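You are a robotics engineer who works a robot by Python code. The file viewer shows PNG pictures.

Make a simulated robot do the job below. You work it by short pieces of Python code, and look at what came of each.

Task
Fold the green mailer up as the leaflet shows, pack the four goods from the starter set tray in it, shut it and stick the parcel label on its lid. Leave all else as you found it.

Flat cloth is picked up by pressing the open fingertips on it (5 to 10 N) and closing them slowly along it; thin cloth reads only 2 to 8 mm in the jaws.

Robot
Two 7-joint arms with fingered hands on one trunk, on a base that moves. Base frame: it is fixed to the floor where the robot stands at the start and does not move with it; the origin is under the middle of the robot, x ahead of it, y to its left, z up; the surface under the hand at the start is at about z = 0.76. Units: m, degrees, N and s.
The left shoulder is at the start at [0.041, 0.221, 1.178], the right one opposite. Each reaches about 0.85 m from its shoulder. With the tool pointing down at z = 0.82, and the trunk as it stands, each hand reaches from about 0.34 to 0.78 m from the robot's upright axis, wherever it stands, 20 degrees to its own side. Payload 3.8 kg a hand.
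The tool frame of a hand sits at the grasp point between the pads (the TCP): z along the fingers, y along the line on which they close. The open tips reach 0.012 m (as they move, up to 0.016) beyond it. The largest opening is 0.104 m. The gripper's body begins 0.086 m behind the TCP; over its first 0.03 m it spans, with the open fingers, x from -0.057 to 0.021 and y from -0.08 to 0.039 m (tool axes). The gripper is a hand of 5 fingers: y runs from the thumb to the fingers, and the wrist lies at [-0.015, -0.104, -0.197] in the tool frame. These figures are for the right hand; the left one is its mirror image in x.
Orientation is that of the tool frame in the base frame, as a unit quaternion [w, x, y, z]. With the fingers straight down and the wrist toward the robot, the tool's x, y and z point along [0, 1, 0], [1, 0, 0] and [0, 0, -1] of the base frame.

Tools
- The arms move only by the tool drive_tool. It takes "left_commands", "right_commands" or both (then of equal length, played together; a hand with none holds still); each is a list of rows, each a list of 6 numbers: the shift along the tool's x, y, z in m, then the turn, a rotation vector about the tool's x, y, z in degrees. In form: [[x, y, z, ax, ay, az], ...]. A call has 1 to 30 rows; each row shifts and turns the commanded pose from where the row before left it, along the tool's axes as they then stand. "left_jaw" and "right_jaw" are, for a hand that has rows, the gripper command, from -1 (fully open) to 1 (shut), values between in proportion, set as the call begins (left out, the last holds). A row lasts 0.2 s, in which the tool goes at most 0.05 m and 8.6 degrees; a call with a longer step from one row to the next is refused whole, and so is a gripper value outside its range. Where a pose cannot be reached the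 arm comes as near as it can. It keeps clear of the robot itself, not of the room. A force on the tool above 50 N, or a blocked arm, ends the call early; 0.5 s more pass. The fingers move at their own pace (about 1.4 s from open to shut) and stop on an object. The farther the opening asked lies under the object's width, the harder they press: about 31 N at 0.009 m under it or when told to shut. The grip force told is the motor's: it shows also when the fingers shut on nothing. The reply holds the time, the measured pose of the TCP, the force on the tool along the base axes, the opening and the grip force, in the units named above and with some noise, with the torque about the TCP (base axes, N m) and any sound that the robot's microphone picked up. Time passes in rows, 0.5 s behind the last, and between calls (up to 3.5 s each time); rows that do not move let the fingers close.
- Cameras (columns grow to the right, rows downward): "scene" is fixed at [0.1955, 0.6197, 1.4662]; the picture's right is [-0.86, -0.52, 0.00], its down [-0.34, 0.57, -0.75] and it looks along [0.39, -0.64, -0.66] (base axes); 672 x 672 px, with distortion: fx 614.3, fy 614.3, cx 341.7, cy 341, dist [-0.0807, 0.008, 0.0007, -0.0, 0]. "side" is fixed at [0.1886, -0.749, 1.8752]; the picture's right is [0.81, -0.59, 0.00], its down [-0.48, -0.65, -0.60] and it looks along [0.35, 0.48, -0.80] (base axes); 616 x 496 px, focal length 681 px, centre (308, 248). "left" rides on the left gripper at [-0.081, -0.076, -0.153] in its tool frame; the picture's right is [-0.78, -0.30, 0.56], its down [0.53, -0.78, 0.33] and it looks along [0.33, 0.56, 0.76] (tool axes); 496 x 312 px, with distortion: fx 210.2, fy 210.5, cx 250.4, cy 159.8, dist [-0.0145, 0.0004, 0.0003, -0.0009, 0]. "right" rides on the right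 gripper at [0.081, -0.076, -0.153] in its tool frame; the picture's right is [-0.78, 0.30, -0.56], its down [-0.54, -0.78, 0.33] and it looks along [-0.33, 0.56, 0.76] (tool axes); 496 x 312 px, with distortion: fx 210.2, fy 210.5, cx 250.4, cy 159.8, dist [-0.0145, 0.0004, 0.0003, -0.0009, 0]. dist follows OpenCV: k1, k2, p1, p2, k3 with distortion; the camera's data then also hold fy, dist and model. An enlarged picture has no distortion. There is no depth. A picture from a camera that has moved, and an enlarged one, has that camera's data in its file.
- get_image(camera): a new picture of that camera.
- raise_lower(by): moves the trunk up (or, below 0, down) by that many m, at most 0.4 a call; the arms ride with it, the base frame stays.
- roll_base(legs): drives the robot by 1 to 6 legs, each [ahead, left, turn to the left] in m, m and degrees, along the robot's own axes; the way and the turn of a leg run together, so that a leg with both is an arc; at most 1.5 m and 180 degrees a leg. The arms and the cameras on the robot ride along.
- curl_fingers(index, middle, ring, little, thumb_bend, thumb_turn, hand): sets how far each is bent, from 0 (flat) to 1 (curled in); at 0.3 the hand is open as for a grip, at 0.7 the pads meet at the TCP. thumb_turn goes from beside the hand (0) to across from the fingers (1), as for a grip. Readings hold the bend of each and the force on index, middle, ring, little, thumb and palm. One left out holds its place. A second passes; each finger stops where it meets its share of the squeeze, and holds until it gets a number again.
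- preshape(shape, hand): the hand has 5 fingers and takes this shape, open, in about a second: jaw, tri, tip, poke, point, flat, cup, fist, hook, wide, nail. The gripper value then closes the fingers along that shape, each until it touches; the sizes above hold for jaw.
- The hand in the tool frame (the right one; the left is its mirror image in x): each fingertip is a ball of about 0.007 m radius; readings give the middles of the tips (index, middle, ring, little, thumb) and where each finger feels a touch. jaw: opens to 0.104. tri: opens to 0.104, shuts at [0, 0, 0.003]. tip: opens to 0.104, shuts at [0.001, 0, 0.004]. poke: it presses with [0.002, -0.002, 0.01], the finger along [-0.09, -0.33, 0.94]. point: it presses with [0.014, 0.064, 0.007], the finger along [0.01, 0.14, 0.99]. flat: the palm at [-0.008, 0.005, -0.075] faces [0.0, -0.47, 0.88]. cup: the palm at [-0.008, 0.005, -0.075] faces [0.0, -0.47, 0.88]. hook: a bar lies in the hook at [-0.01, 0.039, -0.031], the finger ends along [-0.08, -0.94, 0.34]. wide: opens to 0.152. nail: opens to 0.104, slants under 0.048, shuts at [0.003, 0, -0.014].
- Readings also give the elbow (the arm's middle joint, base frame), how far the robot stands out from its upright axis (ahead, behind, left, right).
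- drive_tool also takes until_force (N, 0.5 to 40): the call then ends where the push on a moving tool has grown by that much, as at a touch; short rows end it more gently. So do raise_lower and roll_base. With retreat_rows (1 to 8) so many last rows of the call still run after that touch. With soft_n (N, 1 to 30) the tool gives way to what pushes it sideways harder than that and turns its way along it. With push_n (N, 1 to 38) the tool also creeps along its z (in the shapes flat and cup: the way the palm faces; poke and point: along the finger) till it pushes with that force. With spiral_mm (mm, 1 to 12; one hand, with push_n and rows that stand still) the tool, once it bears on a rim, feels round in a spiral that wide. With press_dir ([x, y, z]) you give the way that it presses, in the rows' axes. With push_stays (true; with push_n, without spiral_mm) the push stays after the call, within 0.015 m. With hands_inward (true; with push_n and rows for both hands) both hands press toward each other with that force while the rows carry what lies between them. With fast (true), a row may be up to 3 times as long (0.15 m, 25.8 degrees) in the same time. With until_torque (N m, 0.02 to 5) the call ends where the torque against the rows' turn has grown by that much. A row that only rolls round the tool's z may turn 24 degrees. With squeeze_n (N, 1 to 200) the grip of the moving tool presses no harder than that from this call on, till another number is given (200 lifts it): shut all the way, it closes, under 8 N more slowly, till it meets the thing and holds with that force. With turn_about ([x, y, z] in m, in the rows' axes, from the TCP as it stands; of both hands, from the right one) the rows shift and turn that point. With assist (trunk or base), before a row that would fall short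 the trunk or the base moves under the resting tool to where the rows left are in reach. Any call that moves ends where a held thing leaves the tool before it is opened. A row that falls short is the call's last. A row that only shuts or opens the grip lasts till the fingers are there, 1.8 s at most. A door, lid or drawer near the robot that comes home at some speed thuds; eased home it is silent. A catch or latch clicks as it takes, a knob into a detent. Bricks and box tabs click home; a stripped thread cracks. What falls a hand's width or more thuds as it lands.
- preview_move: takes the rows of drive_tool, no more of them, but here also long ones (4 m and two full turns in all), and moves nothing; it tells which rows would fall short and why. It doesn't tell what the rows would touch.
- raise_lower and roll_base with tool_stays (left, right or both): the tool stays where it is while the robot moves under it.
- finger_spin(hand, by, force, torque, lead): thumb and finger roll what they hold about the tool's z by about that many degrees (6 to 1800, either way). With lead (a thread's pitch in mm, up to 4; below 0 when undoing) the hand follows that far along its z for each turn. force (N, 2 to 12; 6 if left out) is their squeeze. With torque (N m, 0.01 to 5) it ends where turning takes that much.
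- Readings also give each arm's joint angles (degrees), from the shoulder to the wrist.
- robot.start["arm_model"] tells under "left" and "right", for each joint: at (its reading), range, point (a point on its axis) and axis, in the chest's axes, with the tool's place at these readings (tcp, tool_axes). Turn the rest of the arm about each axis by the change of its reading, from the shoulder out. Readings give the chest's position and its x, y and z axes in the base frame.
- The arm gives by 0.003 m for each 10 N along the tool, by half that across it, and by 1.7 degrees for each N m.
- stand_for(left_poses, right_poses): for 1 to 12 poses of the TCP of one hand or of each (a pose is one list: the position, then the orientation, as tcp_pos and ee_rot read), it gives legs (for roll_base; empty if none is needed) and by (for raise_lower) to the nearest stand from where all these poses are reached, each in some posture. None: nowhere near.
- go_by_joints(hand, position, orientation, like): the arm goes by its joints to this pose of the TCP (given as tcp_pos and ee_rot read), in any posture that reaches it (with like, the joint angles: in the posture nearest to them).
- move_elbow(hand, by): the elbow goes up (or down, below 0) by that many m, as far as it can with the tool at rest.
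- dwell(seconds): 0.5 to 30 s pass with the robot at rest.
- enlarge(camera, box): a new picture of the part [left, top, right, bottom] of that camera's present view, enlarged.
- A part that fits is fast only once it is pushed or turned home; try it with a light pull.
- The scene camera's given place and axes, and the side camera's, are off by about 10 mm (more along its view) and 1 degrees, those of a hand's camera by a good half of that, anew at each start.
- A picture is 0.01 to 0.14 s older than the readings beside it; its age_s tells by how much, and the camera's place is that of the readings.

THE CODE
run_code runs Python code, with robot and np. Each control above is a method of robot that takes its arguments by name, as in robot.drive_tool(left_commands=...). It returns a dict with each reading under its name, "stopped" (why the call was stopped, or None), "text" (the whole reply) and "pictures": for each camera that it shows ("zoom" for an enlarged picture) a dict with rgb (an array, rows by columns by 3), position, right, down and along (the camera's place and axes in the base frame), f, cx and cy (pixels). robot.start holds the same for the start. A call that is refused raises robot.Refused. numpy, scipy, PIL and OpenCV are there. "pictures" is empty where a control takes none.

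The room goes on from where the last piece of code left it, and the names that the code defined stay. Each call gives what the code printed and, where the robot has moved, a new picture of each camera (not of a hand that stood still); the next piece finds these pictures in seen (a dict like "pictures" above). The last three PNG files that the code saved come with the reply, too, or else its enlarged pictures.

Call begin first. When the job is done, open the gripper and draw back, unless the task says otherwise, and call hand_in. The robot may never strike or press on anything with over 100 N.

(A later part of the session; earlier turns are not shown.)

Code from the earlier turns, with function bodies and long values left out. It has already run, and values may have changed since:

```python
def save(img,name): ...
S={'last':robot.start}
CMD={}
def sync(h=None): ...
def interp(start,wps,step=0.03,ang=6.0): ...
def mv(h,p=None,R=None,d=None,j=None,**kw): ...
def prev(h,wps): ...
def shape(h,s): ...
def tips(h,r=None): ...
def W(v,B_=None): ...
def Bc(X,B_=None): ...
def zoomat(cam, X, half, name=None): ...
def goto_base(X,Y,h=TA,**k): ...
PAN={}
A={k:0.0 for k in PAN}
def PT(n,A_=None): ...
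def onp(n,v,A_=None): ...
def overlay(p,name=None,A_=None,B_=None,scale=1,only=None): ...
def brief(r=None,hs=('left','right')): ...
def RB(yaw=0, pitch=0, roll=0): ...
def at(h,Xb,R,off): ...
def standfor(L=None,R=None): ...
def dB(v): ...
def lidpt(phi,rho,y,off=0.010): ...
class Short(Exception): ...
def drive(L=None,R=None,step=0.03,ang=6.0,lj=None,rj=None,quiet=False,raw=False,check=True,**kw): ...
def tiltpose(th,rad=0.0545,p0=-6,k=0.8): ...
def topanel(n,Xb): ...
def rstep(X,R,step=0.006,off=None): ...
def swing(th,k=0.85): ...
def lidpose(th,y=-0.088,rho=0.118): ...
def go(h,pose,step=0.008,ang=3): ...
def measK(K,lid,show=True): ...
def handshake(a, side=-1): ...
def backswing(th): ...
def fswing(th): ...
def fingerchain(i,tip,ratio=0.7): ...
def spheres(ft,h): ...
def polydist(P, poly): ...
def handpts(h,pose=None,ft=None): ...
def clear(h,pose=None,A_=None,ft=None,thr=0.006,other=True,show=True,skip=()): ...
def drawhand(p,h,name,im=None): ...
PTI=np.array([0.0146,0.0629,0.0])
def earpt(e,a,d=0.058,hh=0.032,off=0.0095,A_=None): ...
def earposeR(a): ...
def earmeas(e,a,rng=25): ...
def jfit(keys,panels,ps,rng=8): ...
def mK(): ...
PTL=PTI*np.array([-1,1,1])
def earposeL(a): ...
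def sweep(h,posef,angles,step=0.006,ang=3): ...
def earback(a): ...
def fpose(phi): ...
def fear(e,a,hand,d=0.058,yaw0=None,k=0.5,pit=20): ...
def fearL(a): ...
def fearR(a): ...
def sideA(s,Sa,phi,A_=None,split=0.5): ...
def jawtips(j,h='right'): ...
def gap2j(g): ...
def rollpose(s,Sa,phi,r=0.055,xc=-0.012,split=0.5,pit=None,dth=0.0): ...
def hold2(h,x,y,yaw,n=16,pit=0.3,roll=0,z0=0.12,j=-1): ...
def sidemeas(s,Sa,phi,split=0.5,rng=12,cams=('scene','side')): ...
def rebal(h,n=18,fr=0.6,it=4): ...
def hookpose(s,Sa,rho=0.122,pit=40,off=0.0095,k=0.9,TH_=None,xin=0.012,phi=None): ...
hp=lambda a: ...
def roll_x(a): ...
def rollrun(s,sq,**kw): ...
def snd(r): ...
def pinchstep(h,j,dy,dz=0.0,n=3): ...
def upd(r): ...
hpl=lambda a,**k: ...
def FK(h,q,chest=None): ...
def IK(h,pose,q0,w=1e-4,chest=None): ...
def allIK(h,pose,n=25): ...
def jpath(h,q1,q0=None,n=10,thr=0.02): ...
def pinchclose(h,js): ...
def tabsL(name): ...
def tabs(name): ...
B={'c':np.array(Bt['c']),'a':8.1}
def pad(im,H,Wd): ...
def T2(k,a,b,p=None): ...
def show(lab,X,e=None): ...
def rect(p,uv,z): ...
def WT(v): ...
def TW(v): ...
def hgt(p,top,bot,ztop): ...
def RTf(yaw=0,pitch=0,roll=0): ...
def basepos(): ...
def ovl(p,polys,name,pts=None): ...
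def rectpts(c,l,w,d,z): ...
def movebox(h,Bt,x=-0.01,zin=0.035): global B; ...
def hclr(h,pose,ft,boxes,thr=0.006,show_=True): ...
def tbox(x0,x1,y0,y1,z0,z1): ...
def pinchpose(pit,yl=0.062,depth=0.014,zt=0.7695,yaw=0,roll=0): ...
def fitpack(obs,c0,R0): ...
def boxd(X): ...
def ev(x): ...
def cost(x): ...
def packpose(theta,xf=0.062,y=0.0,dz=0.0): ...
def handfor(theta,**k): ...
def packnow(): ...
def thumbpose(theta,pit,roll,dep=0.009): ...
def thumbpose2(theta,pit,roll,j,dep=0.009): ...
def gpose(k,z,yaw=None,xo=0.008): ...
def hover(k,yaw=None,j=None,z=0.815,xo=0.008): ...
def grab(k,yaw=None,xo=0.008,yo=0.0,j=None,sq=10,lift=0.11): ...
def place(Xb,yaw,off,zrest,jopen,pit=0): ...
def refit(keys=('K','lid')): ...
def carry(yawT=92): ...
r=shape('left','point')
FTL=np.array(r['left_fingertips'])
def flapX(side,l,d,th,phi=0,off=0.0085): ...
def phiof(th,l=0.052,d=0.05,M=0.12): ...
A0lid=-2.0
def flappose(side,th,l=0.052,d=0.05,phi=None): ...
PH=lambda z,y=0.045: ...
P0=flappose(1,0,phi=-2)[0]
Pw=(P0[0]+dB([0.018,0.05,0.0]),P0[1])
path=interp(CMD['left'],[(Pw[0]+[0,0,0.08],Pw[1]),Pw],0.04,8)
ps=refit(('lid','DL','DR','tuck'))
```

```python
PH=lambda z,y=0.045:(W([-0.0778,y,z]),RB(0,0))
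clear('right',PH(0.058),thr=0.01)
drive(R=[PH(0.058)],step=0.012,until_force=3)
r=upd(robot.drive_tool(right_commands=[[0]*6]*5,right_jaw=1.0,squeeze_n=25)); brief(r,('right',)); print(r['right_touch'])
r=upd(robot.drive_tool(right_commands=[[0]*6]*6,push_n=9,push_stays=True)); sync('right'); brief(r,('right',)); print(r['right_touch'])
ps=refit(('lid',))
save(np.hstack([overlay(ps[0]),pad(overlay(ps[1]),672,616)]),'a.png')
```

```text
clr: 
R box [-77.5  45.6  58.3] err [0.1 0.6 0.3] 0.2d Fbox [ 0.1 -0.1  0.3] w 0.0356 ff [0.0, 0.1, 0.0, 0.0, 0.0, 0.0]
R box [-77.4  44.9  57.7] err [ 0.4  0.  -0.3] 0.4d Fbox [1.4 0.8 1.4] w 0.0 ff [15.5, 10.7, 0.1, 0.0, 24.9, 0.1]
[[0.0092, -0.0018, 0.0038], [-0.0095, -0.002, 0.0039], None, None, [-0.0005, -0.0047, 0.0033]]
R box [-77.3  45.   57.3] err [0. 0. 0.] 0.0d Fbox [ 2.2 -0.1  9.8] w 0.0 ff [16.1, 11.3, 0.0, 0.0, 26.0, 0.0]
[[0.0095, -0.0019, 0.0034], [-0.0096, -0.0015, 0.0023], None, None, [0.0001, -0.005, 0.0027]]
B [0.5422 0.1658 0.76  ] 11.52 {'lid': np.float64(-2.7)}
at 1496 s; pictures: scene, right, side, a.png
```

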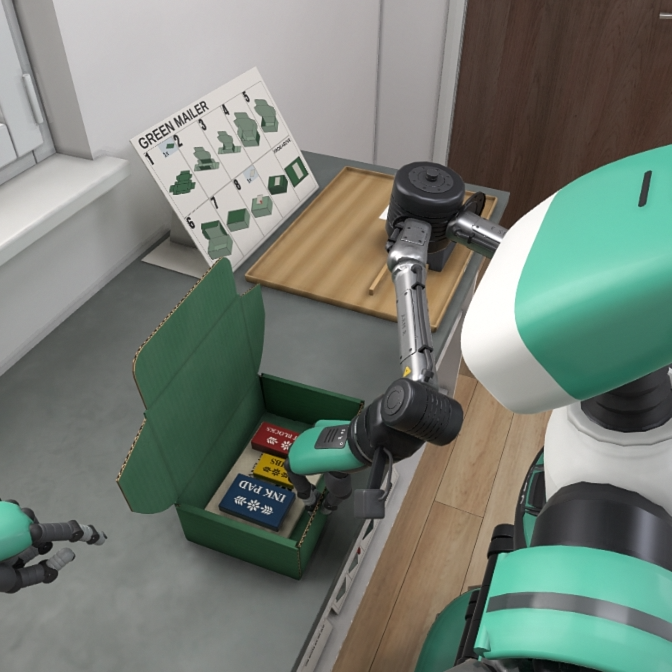

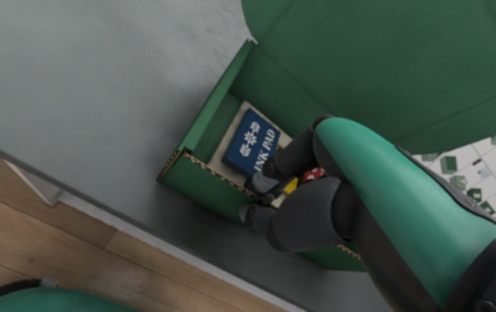

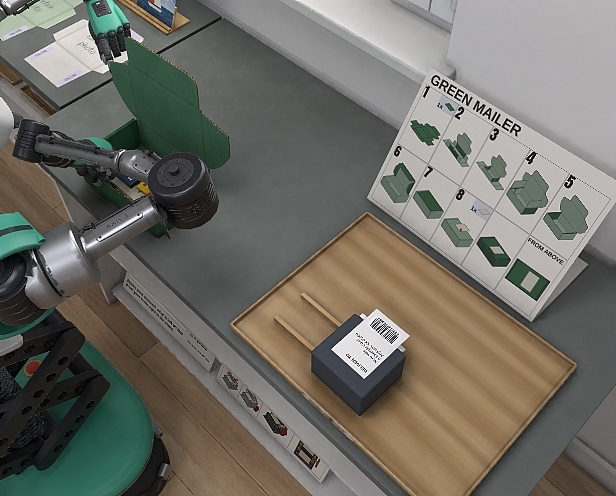

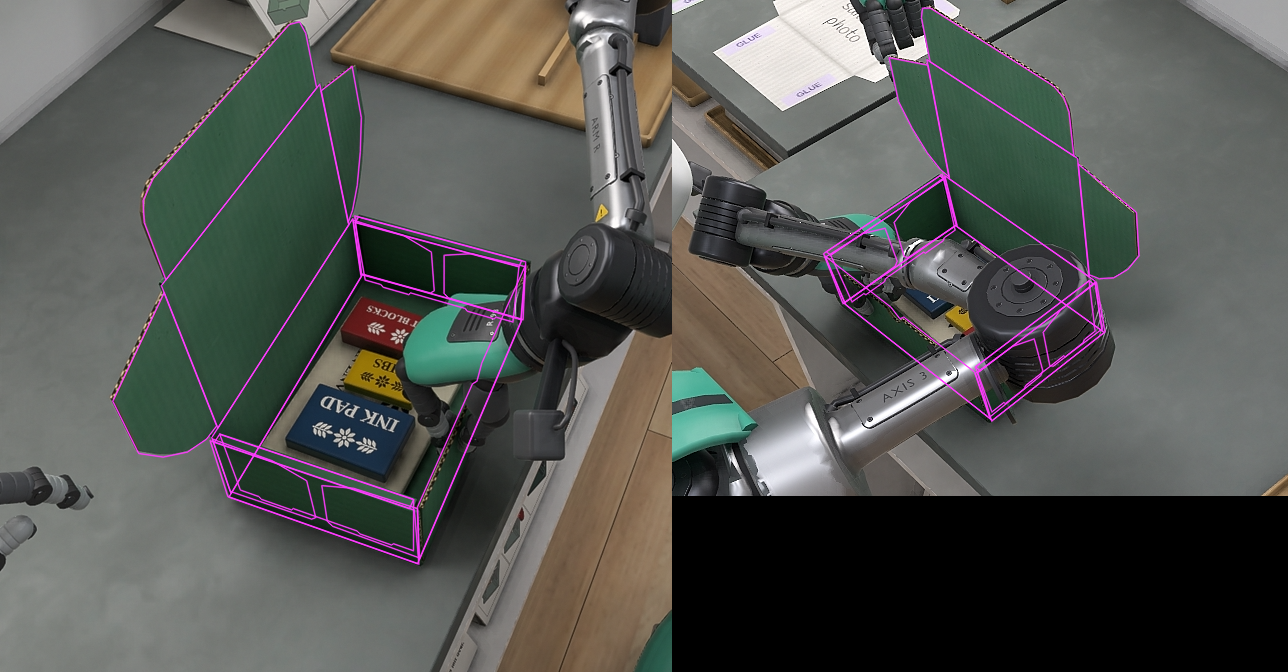

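```python
P0=flappose(1,0,phi=-3)[0]
drive(L=[(P0[0]+dB([0.016,0,0]),P0[1])],step=0.015); sync('left')
drive(L=[(P0[0]+dB([0.005,0,0]),P0[1])],step=0.006)
sweep('left',lambda t:flappose(1,t),[0,8,16,24,33],step=0.005)
print(S['last']['left_touch'] if 'left_touch' in S['last'] else None, Bc(tips('left'))[0])
A['lid']=17;A['DL']=30
ps=refit(('lid','DL'))
save(np.hstack([overlay(ps[0]),pad(overlay(ps[1]),672,616)]),'a.png')
```

```text
L box [139.9 210.1 111.7] err [-0.9 -1.2 -1.7] 0.4d Fbox [ 0.1 -0.3 -0.2] w 0.096 ff [0.1, 0.0, 0.0, 0.1, 0.1, 0.0]
L box [131.5 213.6 112.8] err [ 1.   2.8 -0.6] 0.3d Fbox [ 0.1 -0.6 -0.6] w 0.096 ff [0.0, 0.0, 0.0, 0.0, 0.0, 0.0]
0 [0.2, 0.0, 0.0, 0.0, 0.0, 0.1] [1.4 0.3 0.2] err [ 0.9 -0.3  0. ] hold [14.2, 11.8, 0.0, 0.0, 25.3, 0.0]  
8 [0.9, 0.0, 0.0, 0.0, 0.1, 0.1] [1.1 0.6 0.1] err [ 2.9  0.6 -0.5] hold [15.5, 11.6, 0.0, 0.0, 25.9, 0.0]  
16 [1.8, 0.0, 0.0, 0.1, 0.0, 0.0] [2.2 1.1 0.5] err [2.3 0.1 0.5] hold [15.5, 11.4, 0.0, 0.1, 25.9, 0.0]  
24 [2.5, 0.0, 0.0, 0.0, 0.1, 0.1] [ 2.  -0.1  1.1] err [3.2 1.4 0.3] hold [14.7, 11.8, 0.0, 0.1, 25.9, 0.0]  
33 [2.7, 0.1, 0.0, 0.0, 0.0, 0.0] [2.3 1.1 1.5] err [2.7 1.9 0.3] hold [14.7, 11.8, 0.1, 0.0, 25.7, 0.0]  
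[[-0.019, 0.0693, 0.0052], None, None, None, None] [0.0465 0.1564 0.119 ]
B [0.5396 0.1659 0.76  ] 11.53 {'lid': np.float64(11.9), 'DL': np.float64(34.8)}
at 1503 s; pictures: scene, left, side, a.png
```

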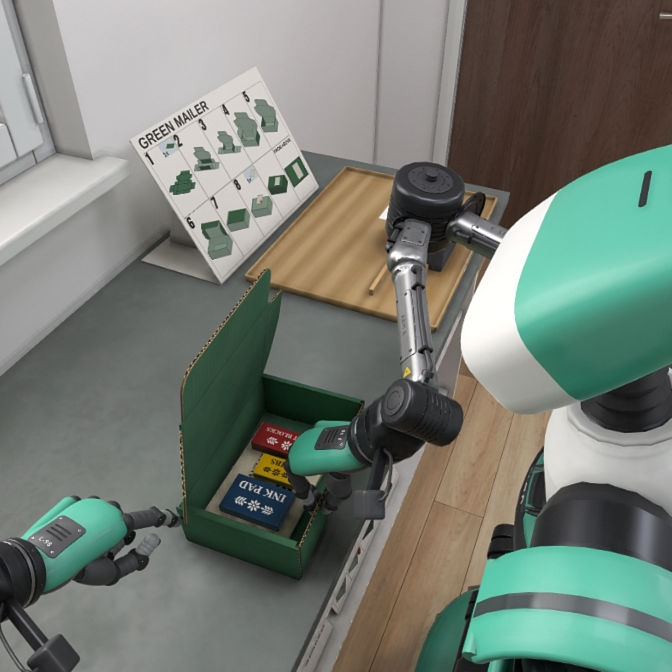

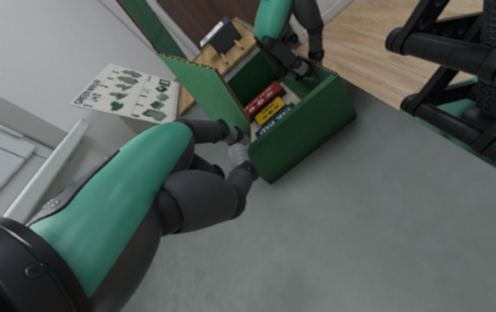

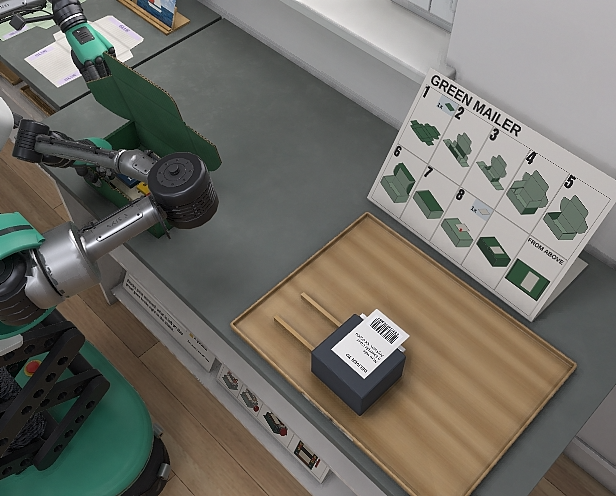

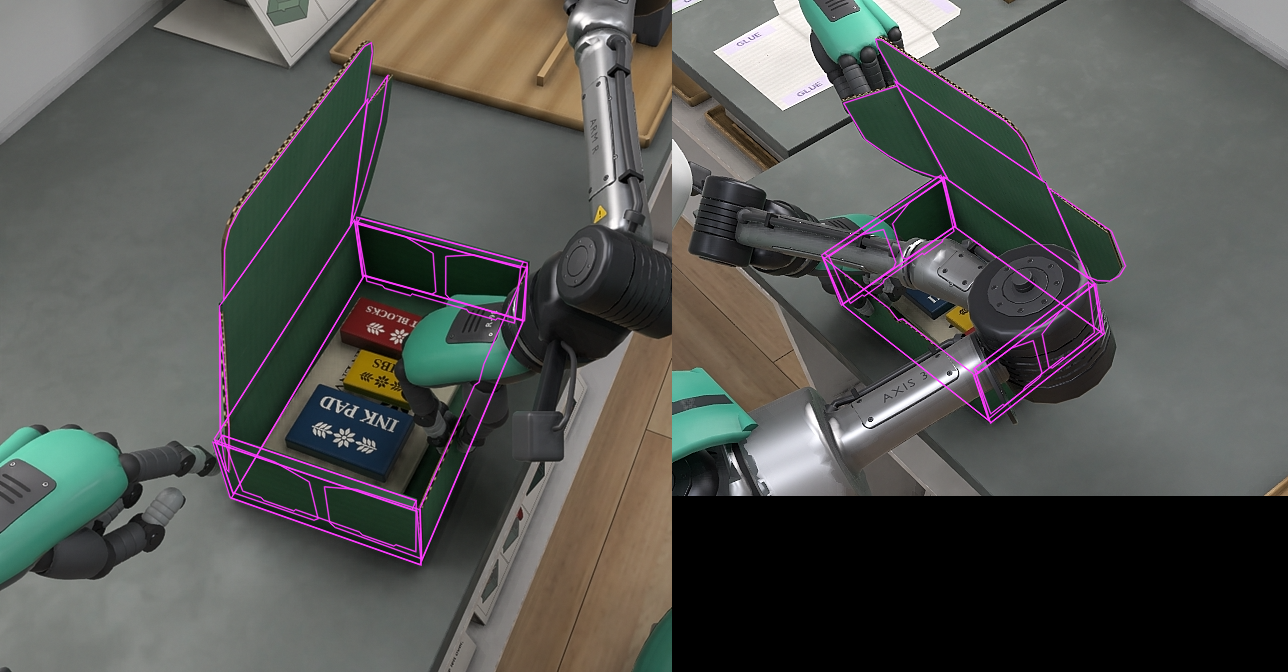

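```python
def inpanel(k,Xb,A_=None):
    M=np.linalg.inv(PT(k,A_)); return M[:3,:3]@Xb+M[:3,3]
q=inpanel('DL',Bc(tips('left'))[0]); print('l,d,n',q[0]-0.151,q[1]-0.107,q[2])
B['c']=TW([0.5415,0.1659,0.76])
fp=lambda t:flappose(1,t,l=0.055,d=0.049,phi=-2+0.7*(phiof(t)+2))
sweep('left',fp,[45,55,65,75,90],step=0.005)
A['lid']=-2;A['DL']=88
ps=refit(('lid','DL'))
q=inpanel('DL',Bc(tips('left'))[0]); print('l,d,n',q[0]-0.151,q[1]-0.107,q[2],S['last'].get('left_touch'))
save(np.hstack([overlay(ps[0]),pad(overlay(ps[1]),672,616)]),'a.png')
```

```text
l,d,n 0.04765095834744901 0.051877843187456404 -0.009875324339710861
45 [2.6, 0.0, 0.0, 0.1, 0.1, 0.1] [ 1.9  2.2 -0.3] err [1.4 2.9 0.3] hold [13.5, 11.8, 0.0, 0.0, 25.7, 0.0]  
55 [2.7, 0.0, 0.0, 0.0, 0.0, 0.0] [ 1.5  2.8 -0.5] err [ 0.7  1.4 -0.2] hold [13.9, 12.2, 0.1, 0.0, 25.3, 0.1]  
65 [2.3, 0.0, 0.0, 0.1, 0.0, 0.0] [ 0.7  1.6 -1.3] err [1.3 1.1 0.1] hold [13.8, 12.1, 0.0, 0.0, 25.4, 0.0]  
75 [2.5, 0.0, 0.0, 0.0, 0.1, 0.0] [ 0.7  2.6 -1.4] err [1.9 1.6 0.2] hold [13.9, 12.3, 0.0, 0.0, 25.2, 0.0]  
90 [2.1, 0.0, 0.0, 0.1, 0.1, 0.1] [ 0.3  2.8 -0.9] err [1.  2.  0.8] hold [13.8, 12.7, 0.1, 0.1, 25.5, 0.0]  
B [0.5388 0.1653 0.76  ] 11.13 {'lid': np.float64(1.4), 'DL': np.float64(86.9)}
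l,d,n 0.058053966850601074 0.04394553881993353 -0.008958377396421538 [[-0.0194, 0.0673, 0.0056], None, None, None, None]
at 1509 s; pictures: scene, left, side, a.png
```

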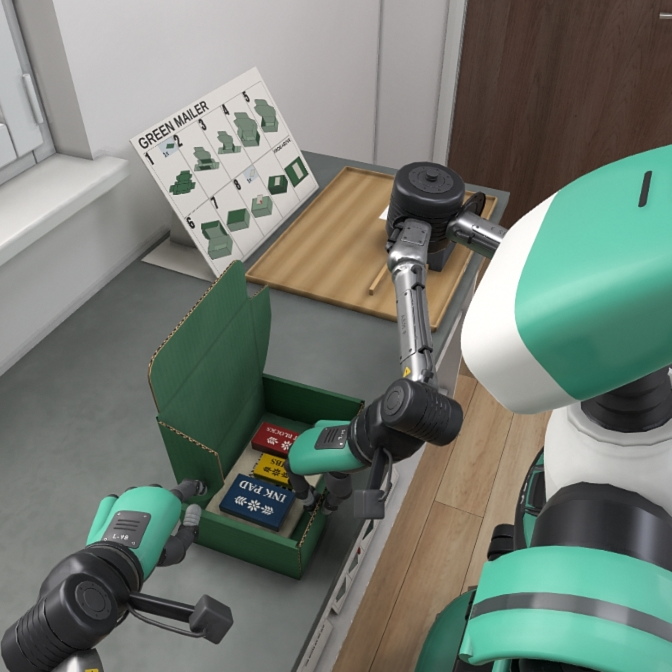

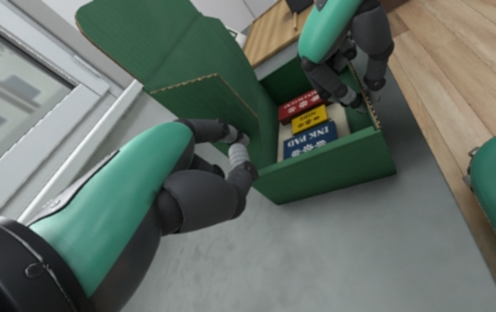

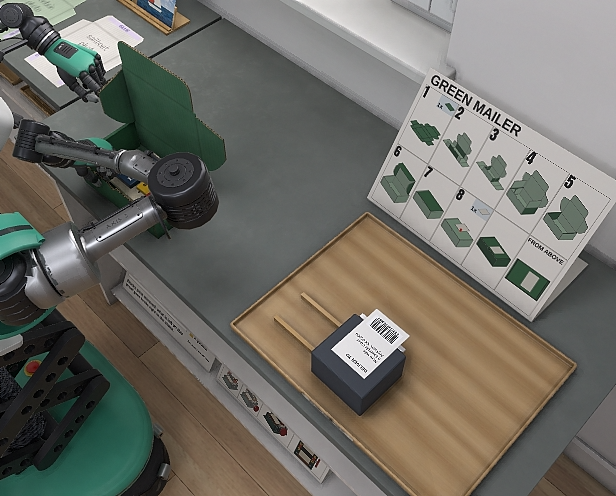

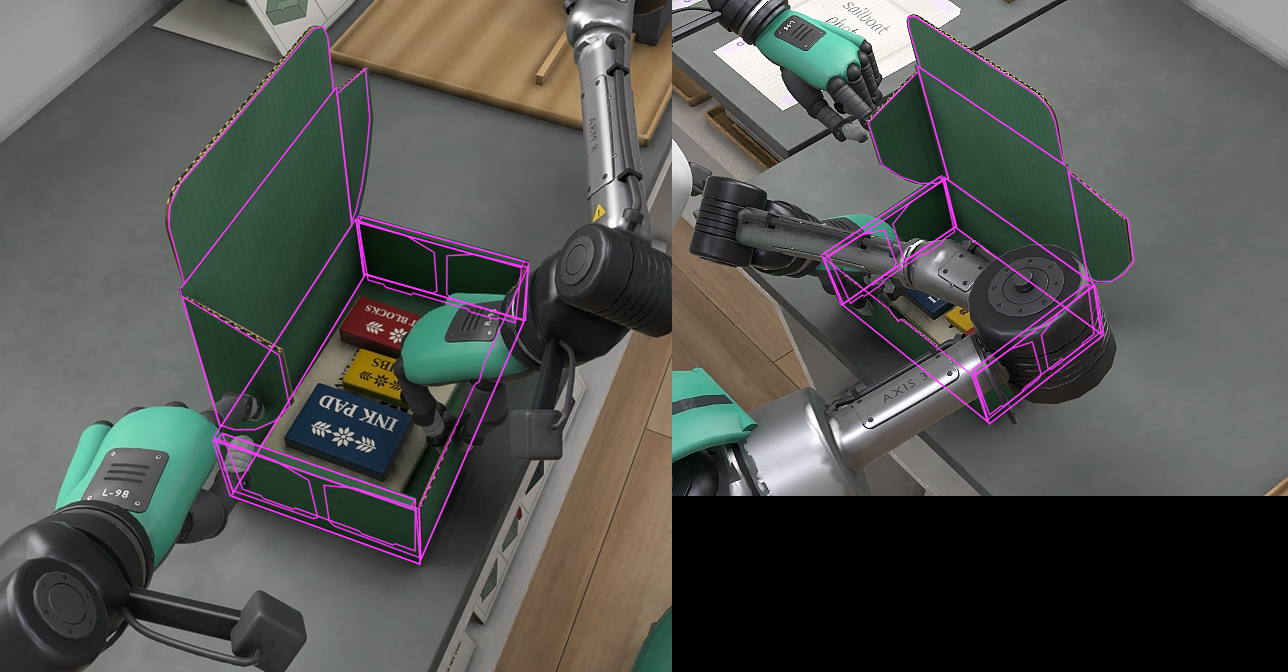

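```python
B['c']=TW([0.5405,0.1655,0.76])
fp2=lambda t:flappose(1,t,l=0.057,d=0.047,phi=np.interp(t,[90,120],[0,-3]))
sweep('left',fp2,[100,110,120],step=0.005)
A['lid']=-3;A['DL']=117
ps=refit(('lid','DL')); im1=overlay(ps[0])
q=inpanel('DL',Bc(tips('left'))[0]); print('l,d,n',q[0]-0.151,q[1]-0.107,q[2],S['last'].get('left_touch'))
sweep('left',fp2,[105,90,75,60],step=0.007)
A['DL']=85
ps=refit(('lid','DL'))
save(np.hstack([im1,overlay(ps[0]),pad(overlay(ps[1]),672,616)]),'a.png')
```

```text
100 [1.9, 0.0, 0.0, 0.1, 0.1, 0.1] [-0.2  1.9 -0.2] err [ 1.4  0.7 -0.3] hold [13.7, 12.8, 0.0, 0.0, 24.7, 0.1]  
110 [2.7, 0.1, 0.1, 0.0, 0.0, 0.0] [-1.   2.5 -0.7] err [0.6 1.2 1.2] hold [13.8, 12.7, 0.1, 0.0, 24.6, 0.0]  
120 [2.8, 0.1, 0.0, 0.0, 0.0, 0.0] [-0.8  3.8 -0.2] err [1.1 1.8 0.9] hold [13.7, 12.7, 0.1, 0.1, 25.0, 0.0]  
B [0.5424 0.1645 0.76  ] 11.04 {'lid': np.float64(0.6), 'DL': np.float64(120.8)}
l,d,n 0.059306315365993706 0.04287503402305802 -0.00930421974162235 [[-0.0102, 0.0697, 0.005], None, None, None, None]
105 [1.2, 0.1, 0.0, 0.0, 0.0, 0.0] [-0.7  0.6  0. ] err [1.  0.1 1.6] hold [13.7, 12.8, 0.0, 0.0, 24.6, 0.1]  
90 [0.4, 0.1, 0.0, 0.0, 0.1, 0.0] [-0.3  0.6  0.6] err [2.1 1.7 1.6] hold [13.7, 12.6, 0.0, 0.0, 24.8, 0.0]  
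75 [0.0, 0.0, 0.0, 0.0, 0.0, 0.0] [-0.6 -0.3  0. ] err [1.6 0.9 1.7] hold [13.6, 12.8, 0.0, 0.0, 24.5, 0.0]  
60 [0.0, 0.0, 0.1, 0.1, 0.0, 0.1] [0.1 0.5 0. ] err [1.  0.6 1. ] hold [13.3, 12.6, 0.1, 0.0, 24.2, 0.0]  
B [0.5403 0.1655 0.76  ] 11.35 {'lid': np.float64(2.1), 'DL': np.float64(80.9)}
at 1516 s; pictures: scene, left, side, a.png
```

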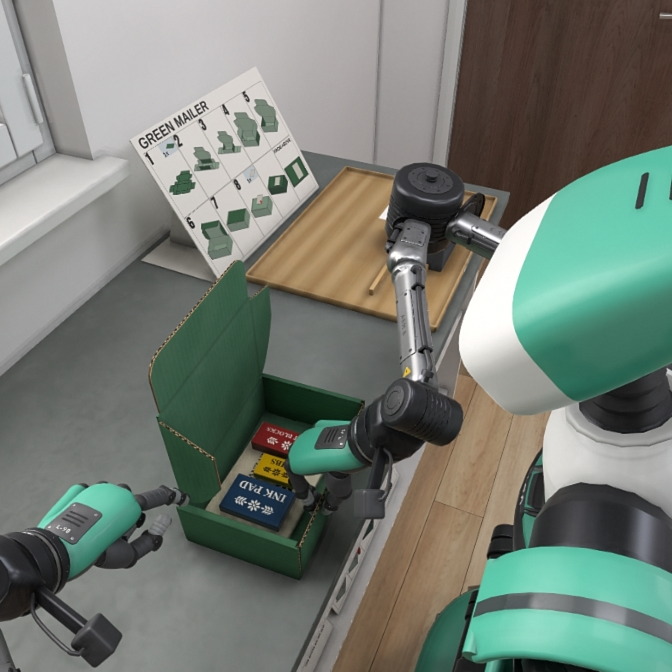

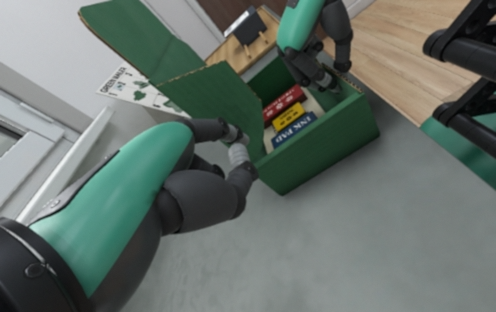

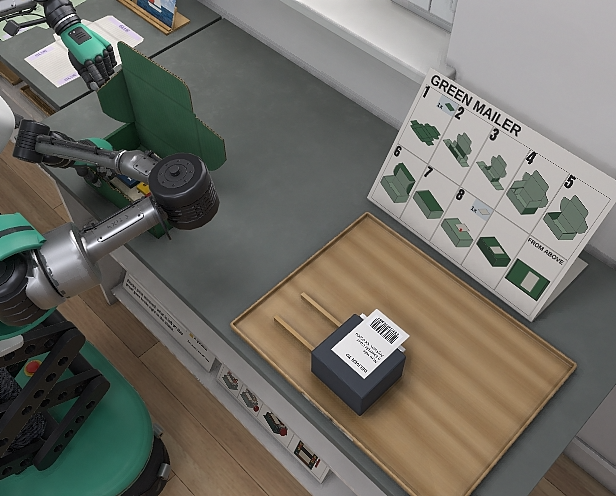

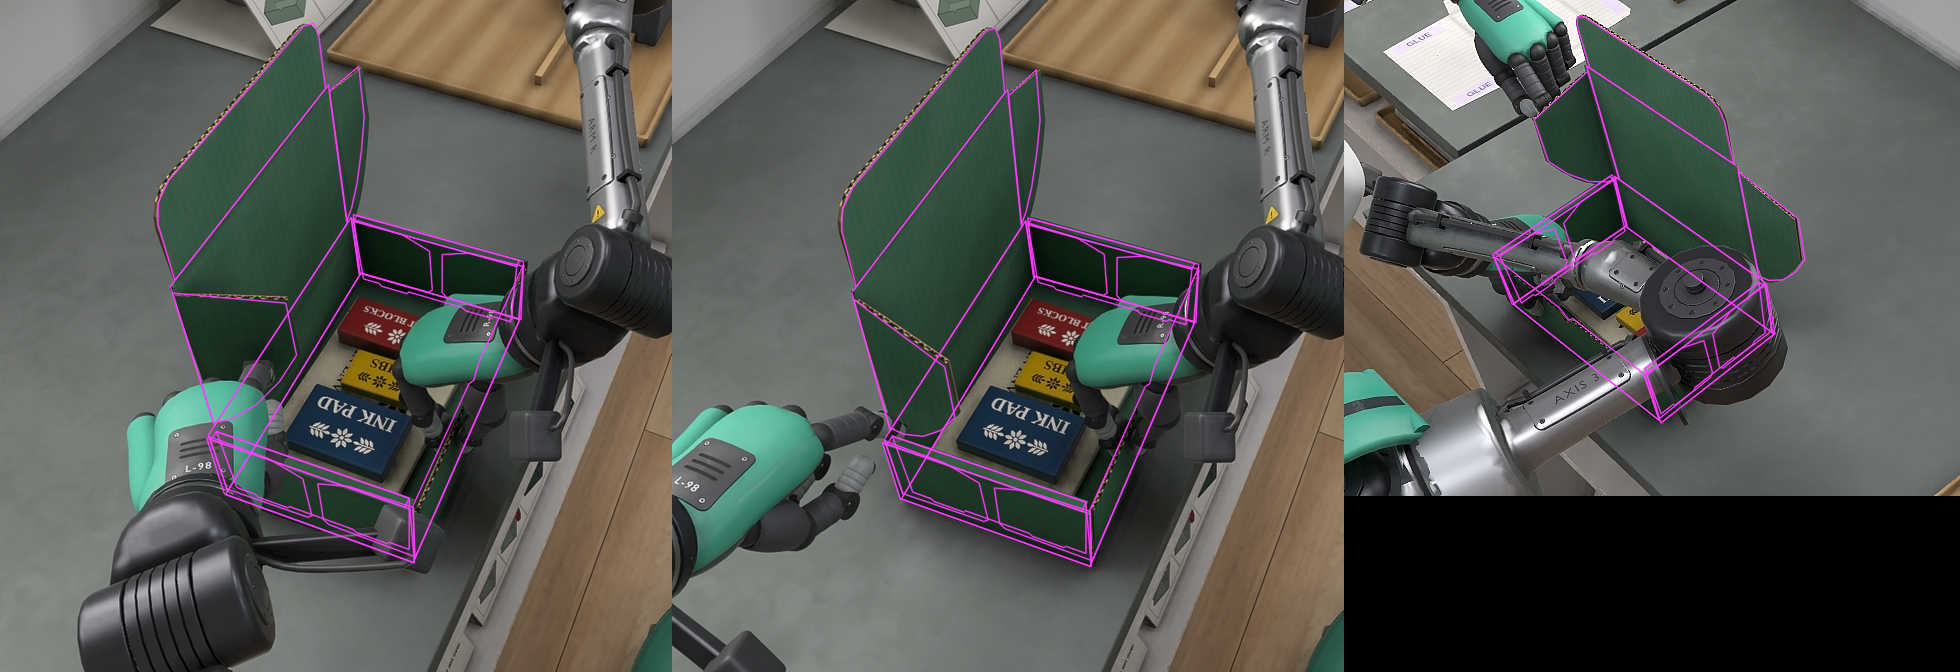

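```python
def flapview(k,ths,cams=('scene','side'),half=0.07):
    ims=[]
    for c in cams:
        ctr=W(onp(k,PAN[k][3].mean(0)))
        p=zoomat(c,ctr,half); polys=[]
        for t in ths:
            A_=dict(A); A_[k]=t; polys.append(W(onp(k,PAN[k][3],A_)))
        ims.append(pad(ovl(p,polys,None),672,p['rgb'].shape[1]))
    save(np.hstack(ims),'a.png')
flapview('DL',[80,90],('scene','left','right'))
```

```text
at 1516 s; pictures: a.png
```

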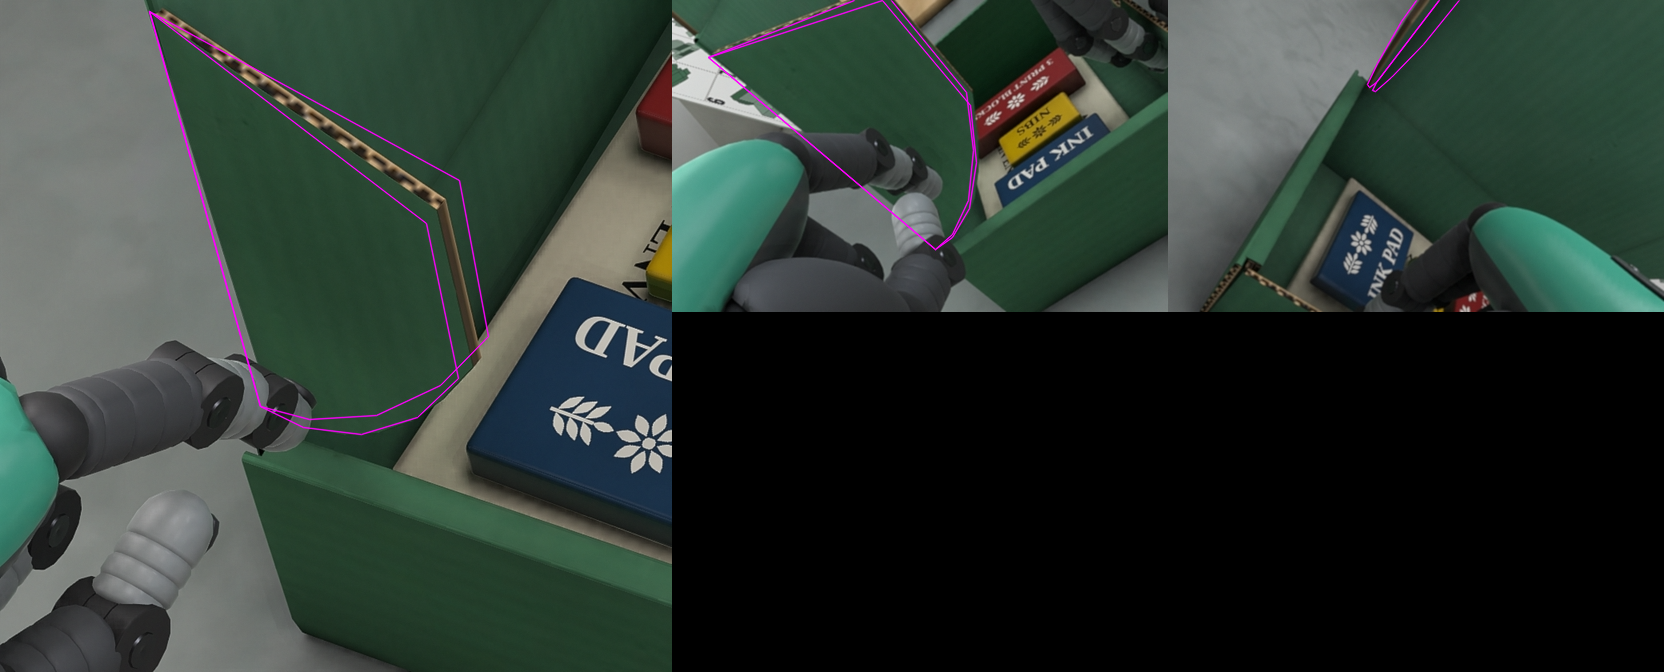

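```python
B['c']=TW([0.5405,0.1655,0.76]); 
sweep('left',fp2,[90,110,120,123],step=0.006)
sweep('left',fp2,[105,80],step=0.008)
mv('left',d=dB([-0.01,0.08,0.02]),step=0.02)
A['DL']=87
flapview('DL',[80,90],('scene','left','side'))
```

```text
90 [0.5, 0.0, 0.0, 0.1, 0.0, 0.0] [ 0.7 -0.  -0.1] err [0.5 0.9 0.2] hold [13.2, 12.5, 0.1, 0.0, 24.3, 0.1]  
110 [1.7, 0.0, 0.1, 0.0, 0.0, 0.0] [0.5 1.6 0. ] err [0.2 1.3 1.1] hold [13.3, 12.6, 0.0, 0.0, 24.3, 0.0]  
120 [2.4, 0.0, 0.1, 0.0, 0.0, 0.0] [-0.2  2.7 -0.3] err [1.4 1.5 1.9] hold [13.4, 12.6, 0.0, 0.1, 24.2, 0.0]  
123 [2.8, 0.0, 0.0, 0.0, 0.1, 0.1] [-1.1  2.3 -0.7] err [0.5 2.  0.4] hold [11.9, 13.3, 0.0, 0.0, 23.6, 0.0]  
105 [1.0, 0.1, 0.0, 0.0, 0.0, 0.0] [-0.4  0.3 -1. ] err [1.3 1.6 0.4] hold [11.8, 13.3, 0.0, 0.0, 23.5, 0.1]  
80 [0.0, 0.0, 0.1, 0.1, 0.1, 0.0] [-0.4 -0.3 -0.7] err [ 0.2 -0.5  2.3] hold [12.2, 13.1, 0.1, 0.0, 23.9, 0.1]  
L box [ 29.2 268.9 135.6] err [ 0.3  2.4 -0.1] 0.5d Fbox [-0.1 -0.9 -0.1] w 0.0 ff [0.0, 0.0, 0.0, 0.0, 0.1, 0.0]
at 1525 s; pictures: scene, left, side, a.png
```

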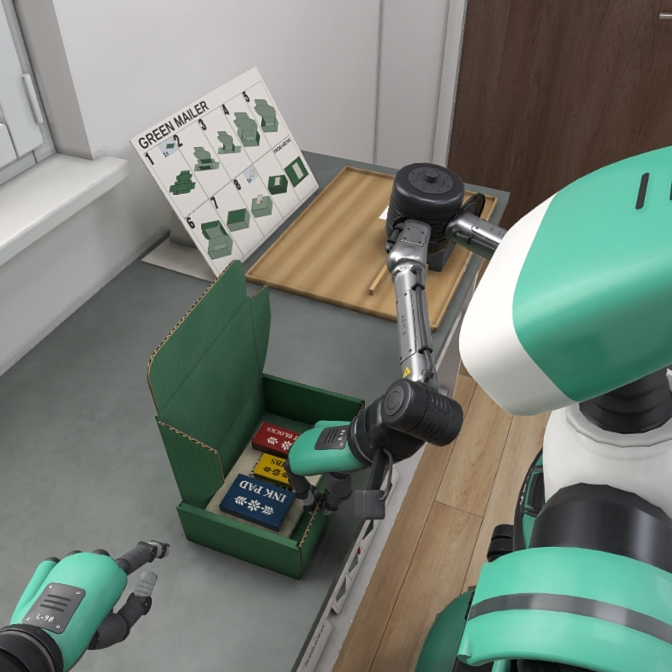

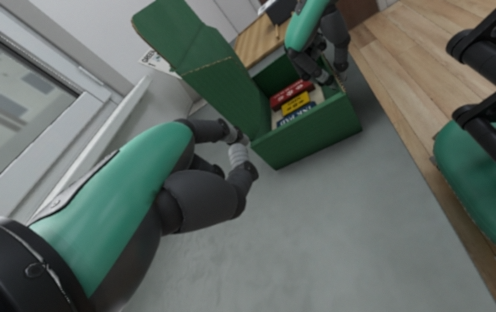

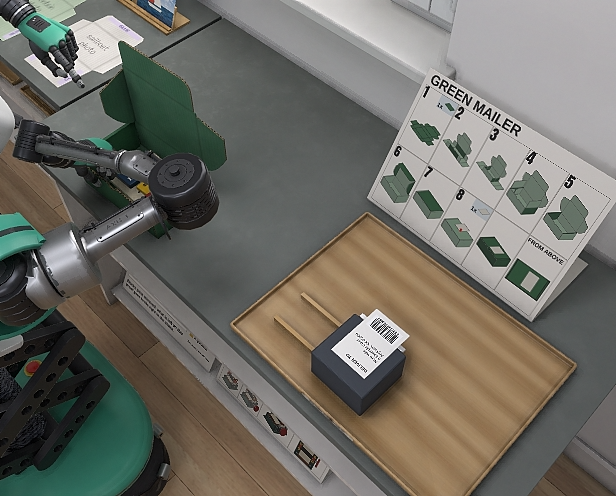

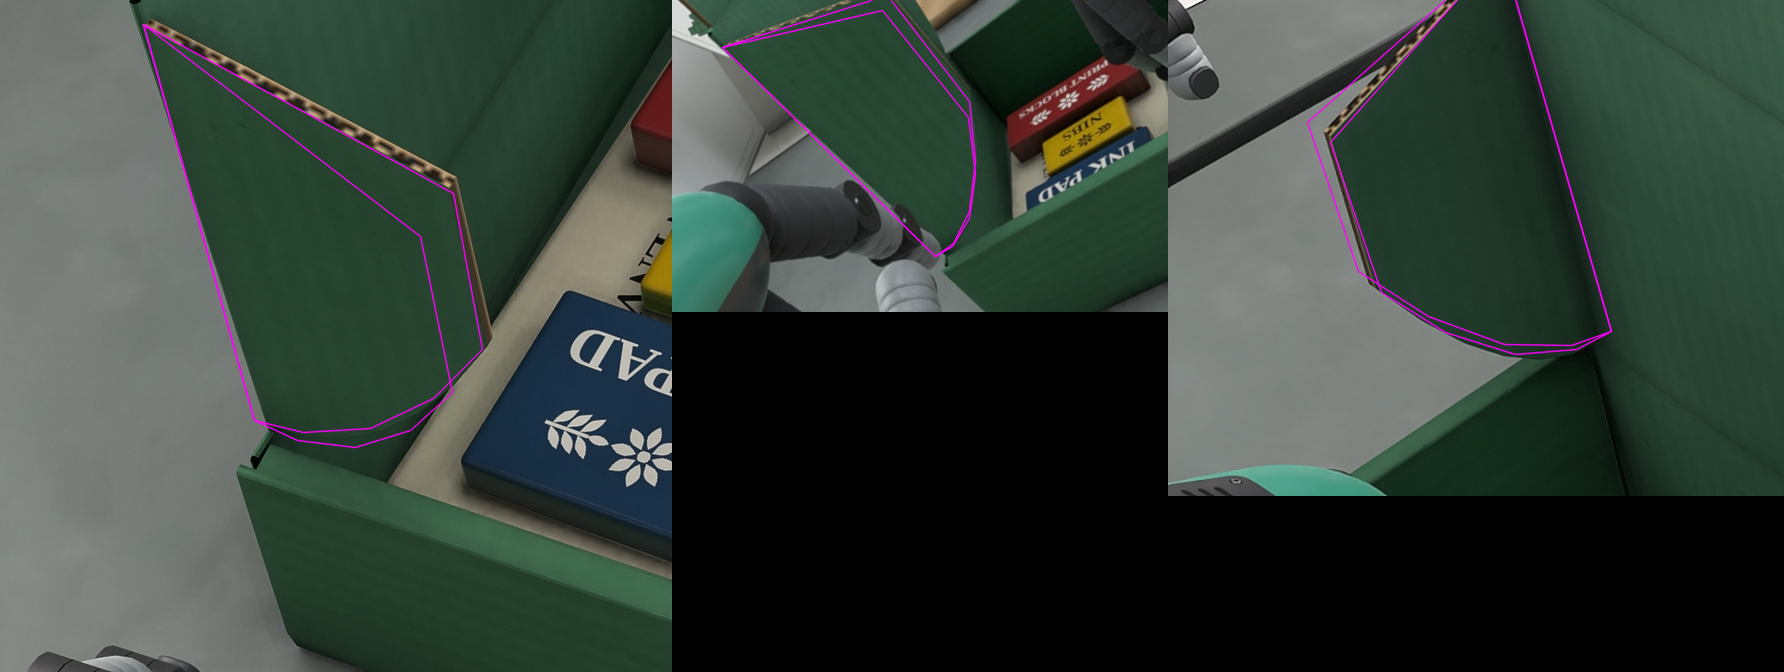

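```python
A['DL']=89.5
mv('right',d=[0,0,0.0025],quiet=True)
r=upd(robot.drive_tool(right_commands=[[0]*6]*3,right_jaw=gap2j(0.045))); sync('right')
mv('right',d=[0,0,0.08],step=0.015)
ps=refit(('lid','DR','tuck'))
A0lid=A['lid']
P0=flappose(-1,-8,phi=A0lid)[0]; Pw=(P0[0]+dB([0.018,-0.05,0.0]),P0[1])
mid=(W([-0.06,-0.25,0.17]),RB(70,8))
wp=[mid,(Pw[0]+[0,0,0.04],Pw[1]),Pw]
for q in interp(CMD['right'],wp,0.04,8)[::3]: clear('right',q,thr=0.02)
print(prev('right',interp(CMD['right'],wp,0.08,15)+[flappose(-1,t)[0] for t in (0,33,60,90,123)]).split('\n')[0][:400])
```

```text
R box [-76.4  46.3 135.9] err [-1.7  0.5 -1.6] 0.0d Fbox [0.3 0.3 0.5] w 0.0296 ff [0.1, 0.1, 0.0, 0.1, 0.0, 0.0]
B [0.5402 0.1657 0.76  ] 12.13 {'lid': np.float64(1.7), 'DR': np.float64(-2.2), 'tuck': np.float64(-0.9)}
   clr: 
   clr: 
   clr: 
   clr: 
   clr: 
   clr: 
right hand would fall short: row 2, 3, 4 (row 2: joint 4 at its end (1 is at the shoulder); short by 0.032 m and 7.0 degrees; another posture of the arm reaches the last pose; with assist the robot looks for a place from which the rows are in reach)
at 1529 s; pictures: scene, right, side, 1927_zoom.png, 1928_zoom.png
```

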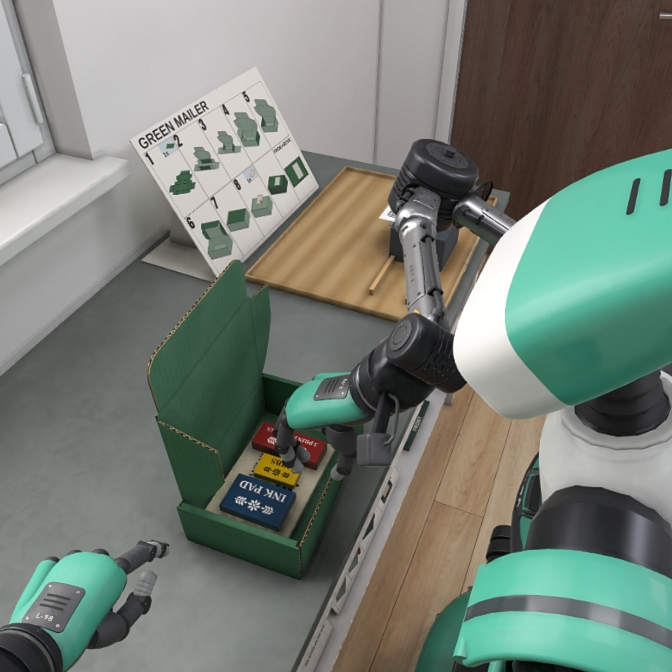

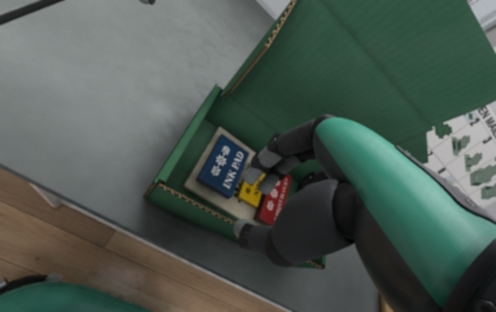

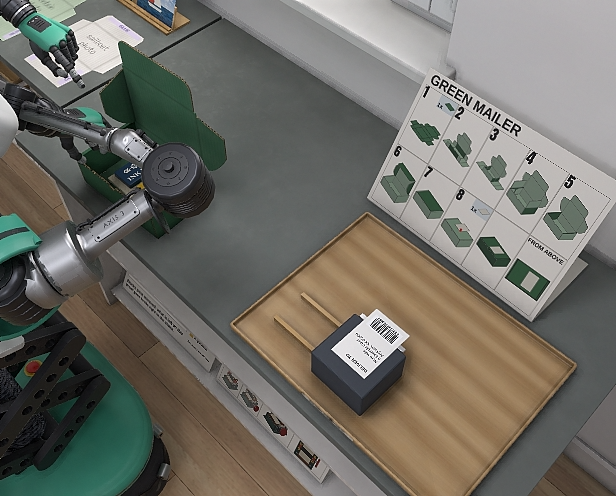

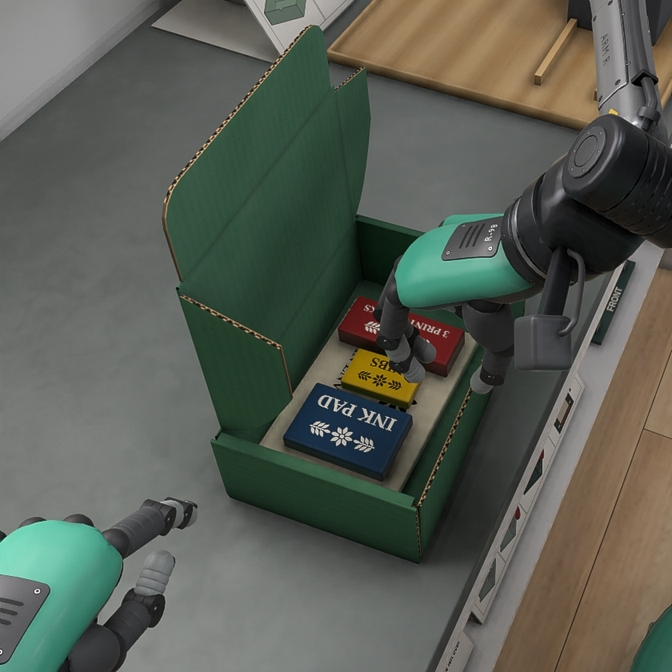

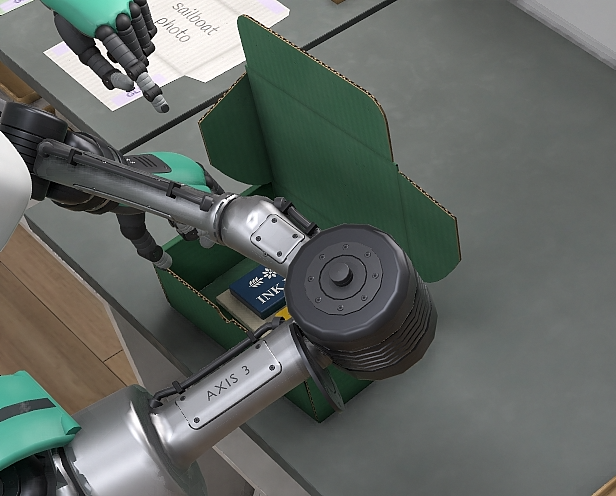

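```python
goto_base(-0.015,0.19)
sync()
mid=(W([-0.04,-0.25,0.17]),RB(75,8))
wp=[(W([-0.09,-0.10,0.16]),RB(45,3)),mid,(Pw[0]+[0,0,0.04],Pw[1]),Pw]
for q in interp(CMD['right'],wp,0.04,8)[::3]: clear('right',q,thr=0.02)
print(prev('right',interp(CMD['right'],wp,0.08,15)+[flappose(-1,t)[0] for t in (0,33,60,90,123)]).split('\n')[0][:400])
PHL=lambda z,y=-0.045:(W([-0.0778,y,z]),RB(0,0))
print(prev('left',interp(CMD['left'],[(W([-0.09,0.2,0.16]),RB(-45,3)),PHL(0.14),PHL(0.058)],0.08,15)).split('\n')[0][:400])
```

```text
base [-0.0388, 0.1866, 8.2] None
   clr: 
   clr: 
   clr: 
   clr: 
   clr: 
   clr: 
right hand would fall short: row 9, 10, 11, 12, 13 (row 9: joint 6 at its end (1 is at the shoulder); short by 0.008 m and 1.0 degrees; another posture of the arm reaches the last pose; with assist the robot looks for a place from which the rows are in reach)
left hand would fall short: row 3, 4, 5, 6, 7, 8, 9 (row 3: joint 7 at its end (1 is at the shoulder); short by 0.033 m and 11.0 degrees; the last pose is in reach with the trunk moved by 0.05 m; with assist the robot looks for a place from which the rows are in reach)
at 1530 s; pictures: scene, right, left, side
```

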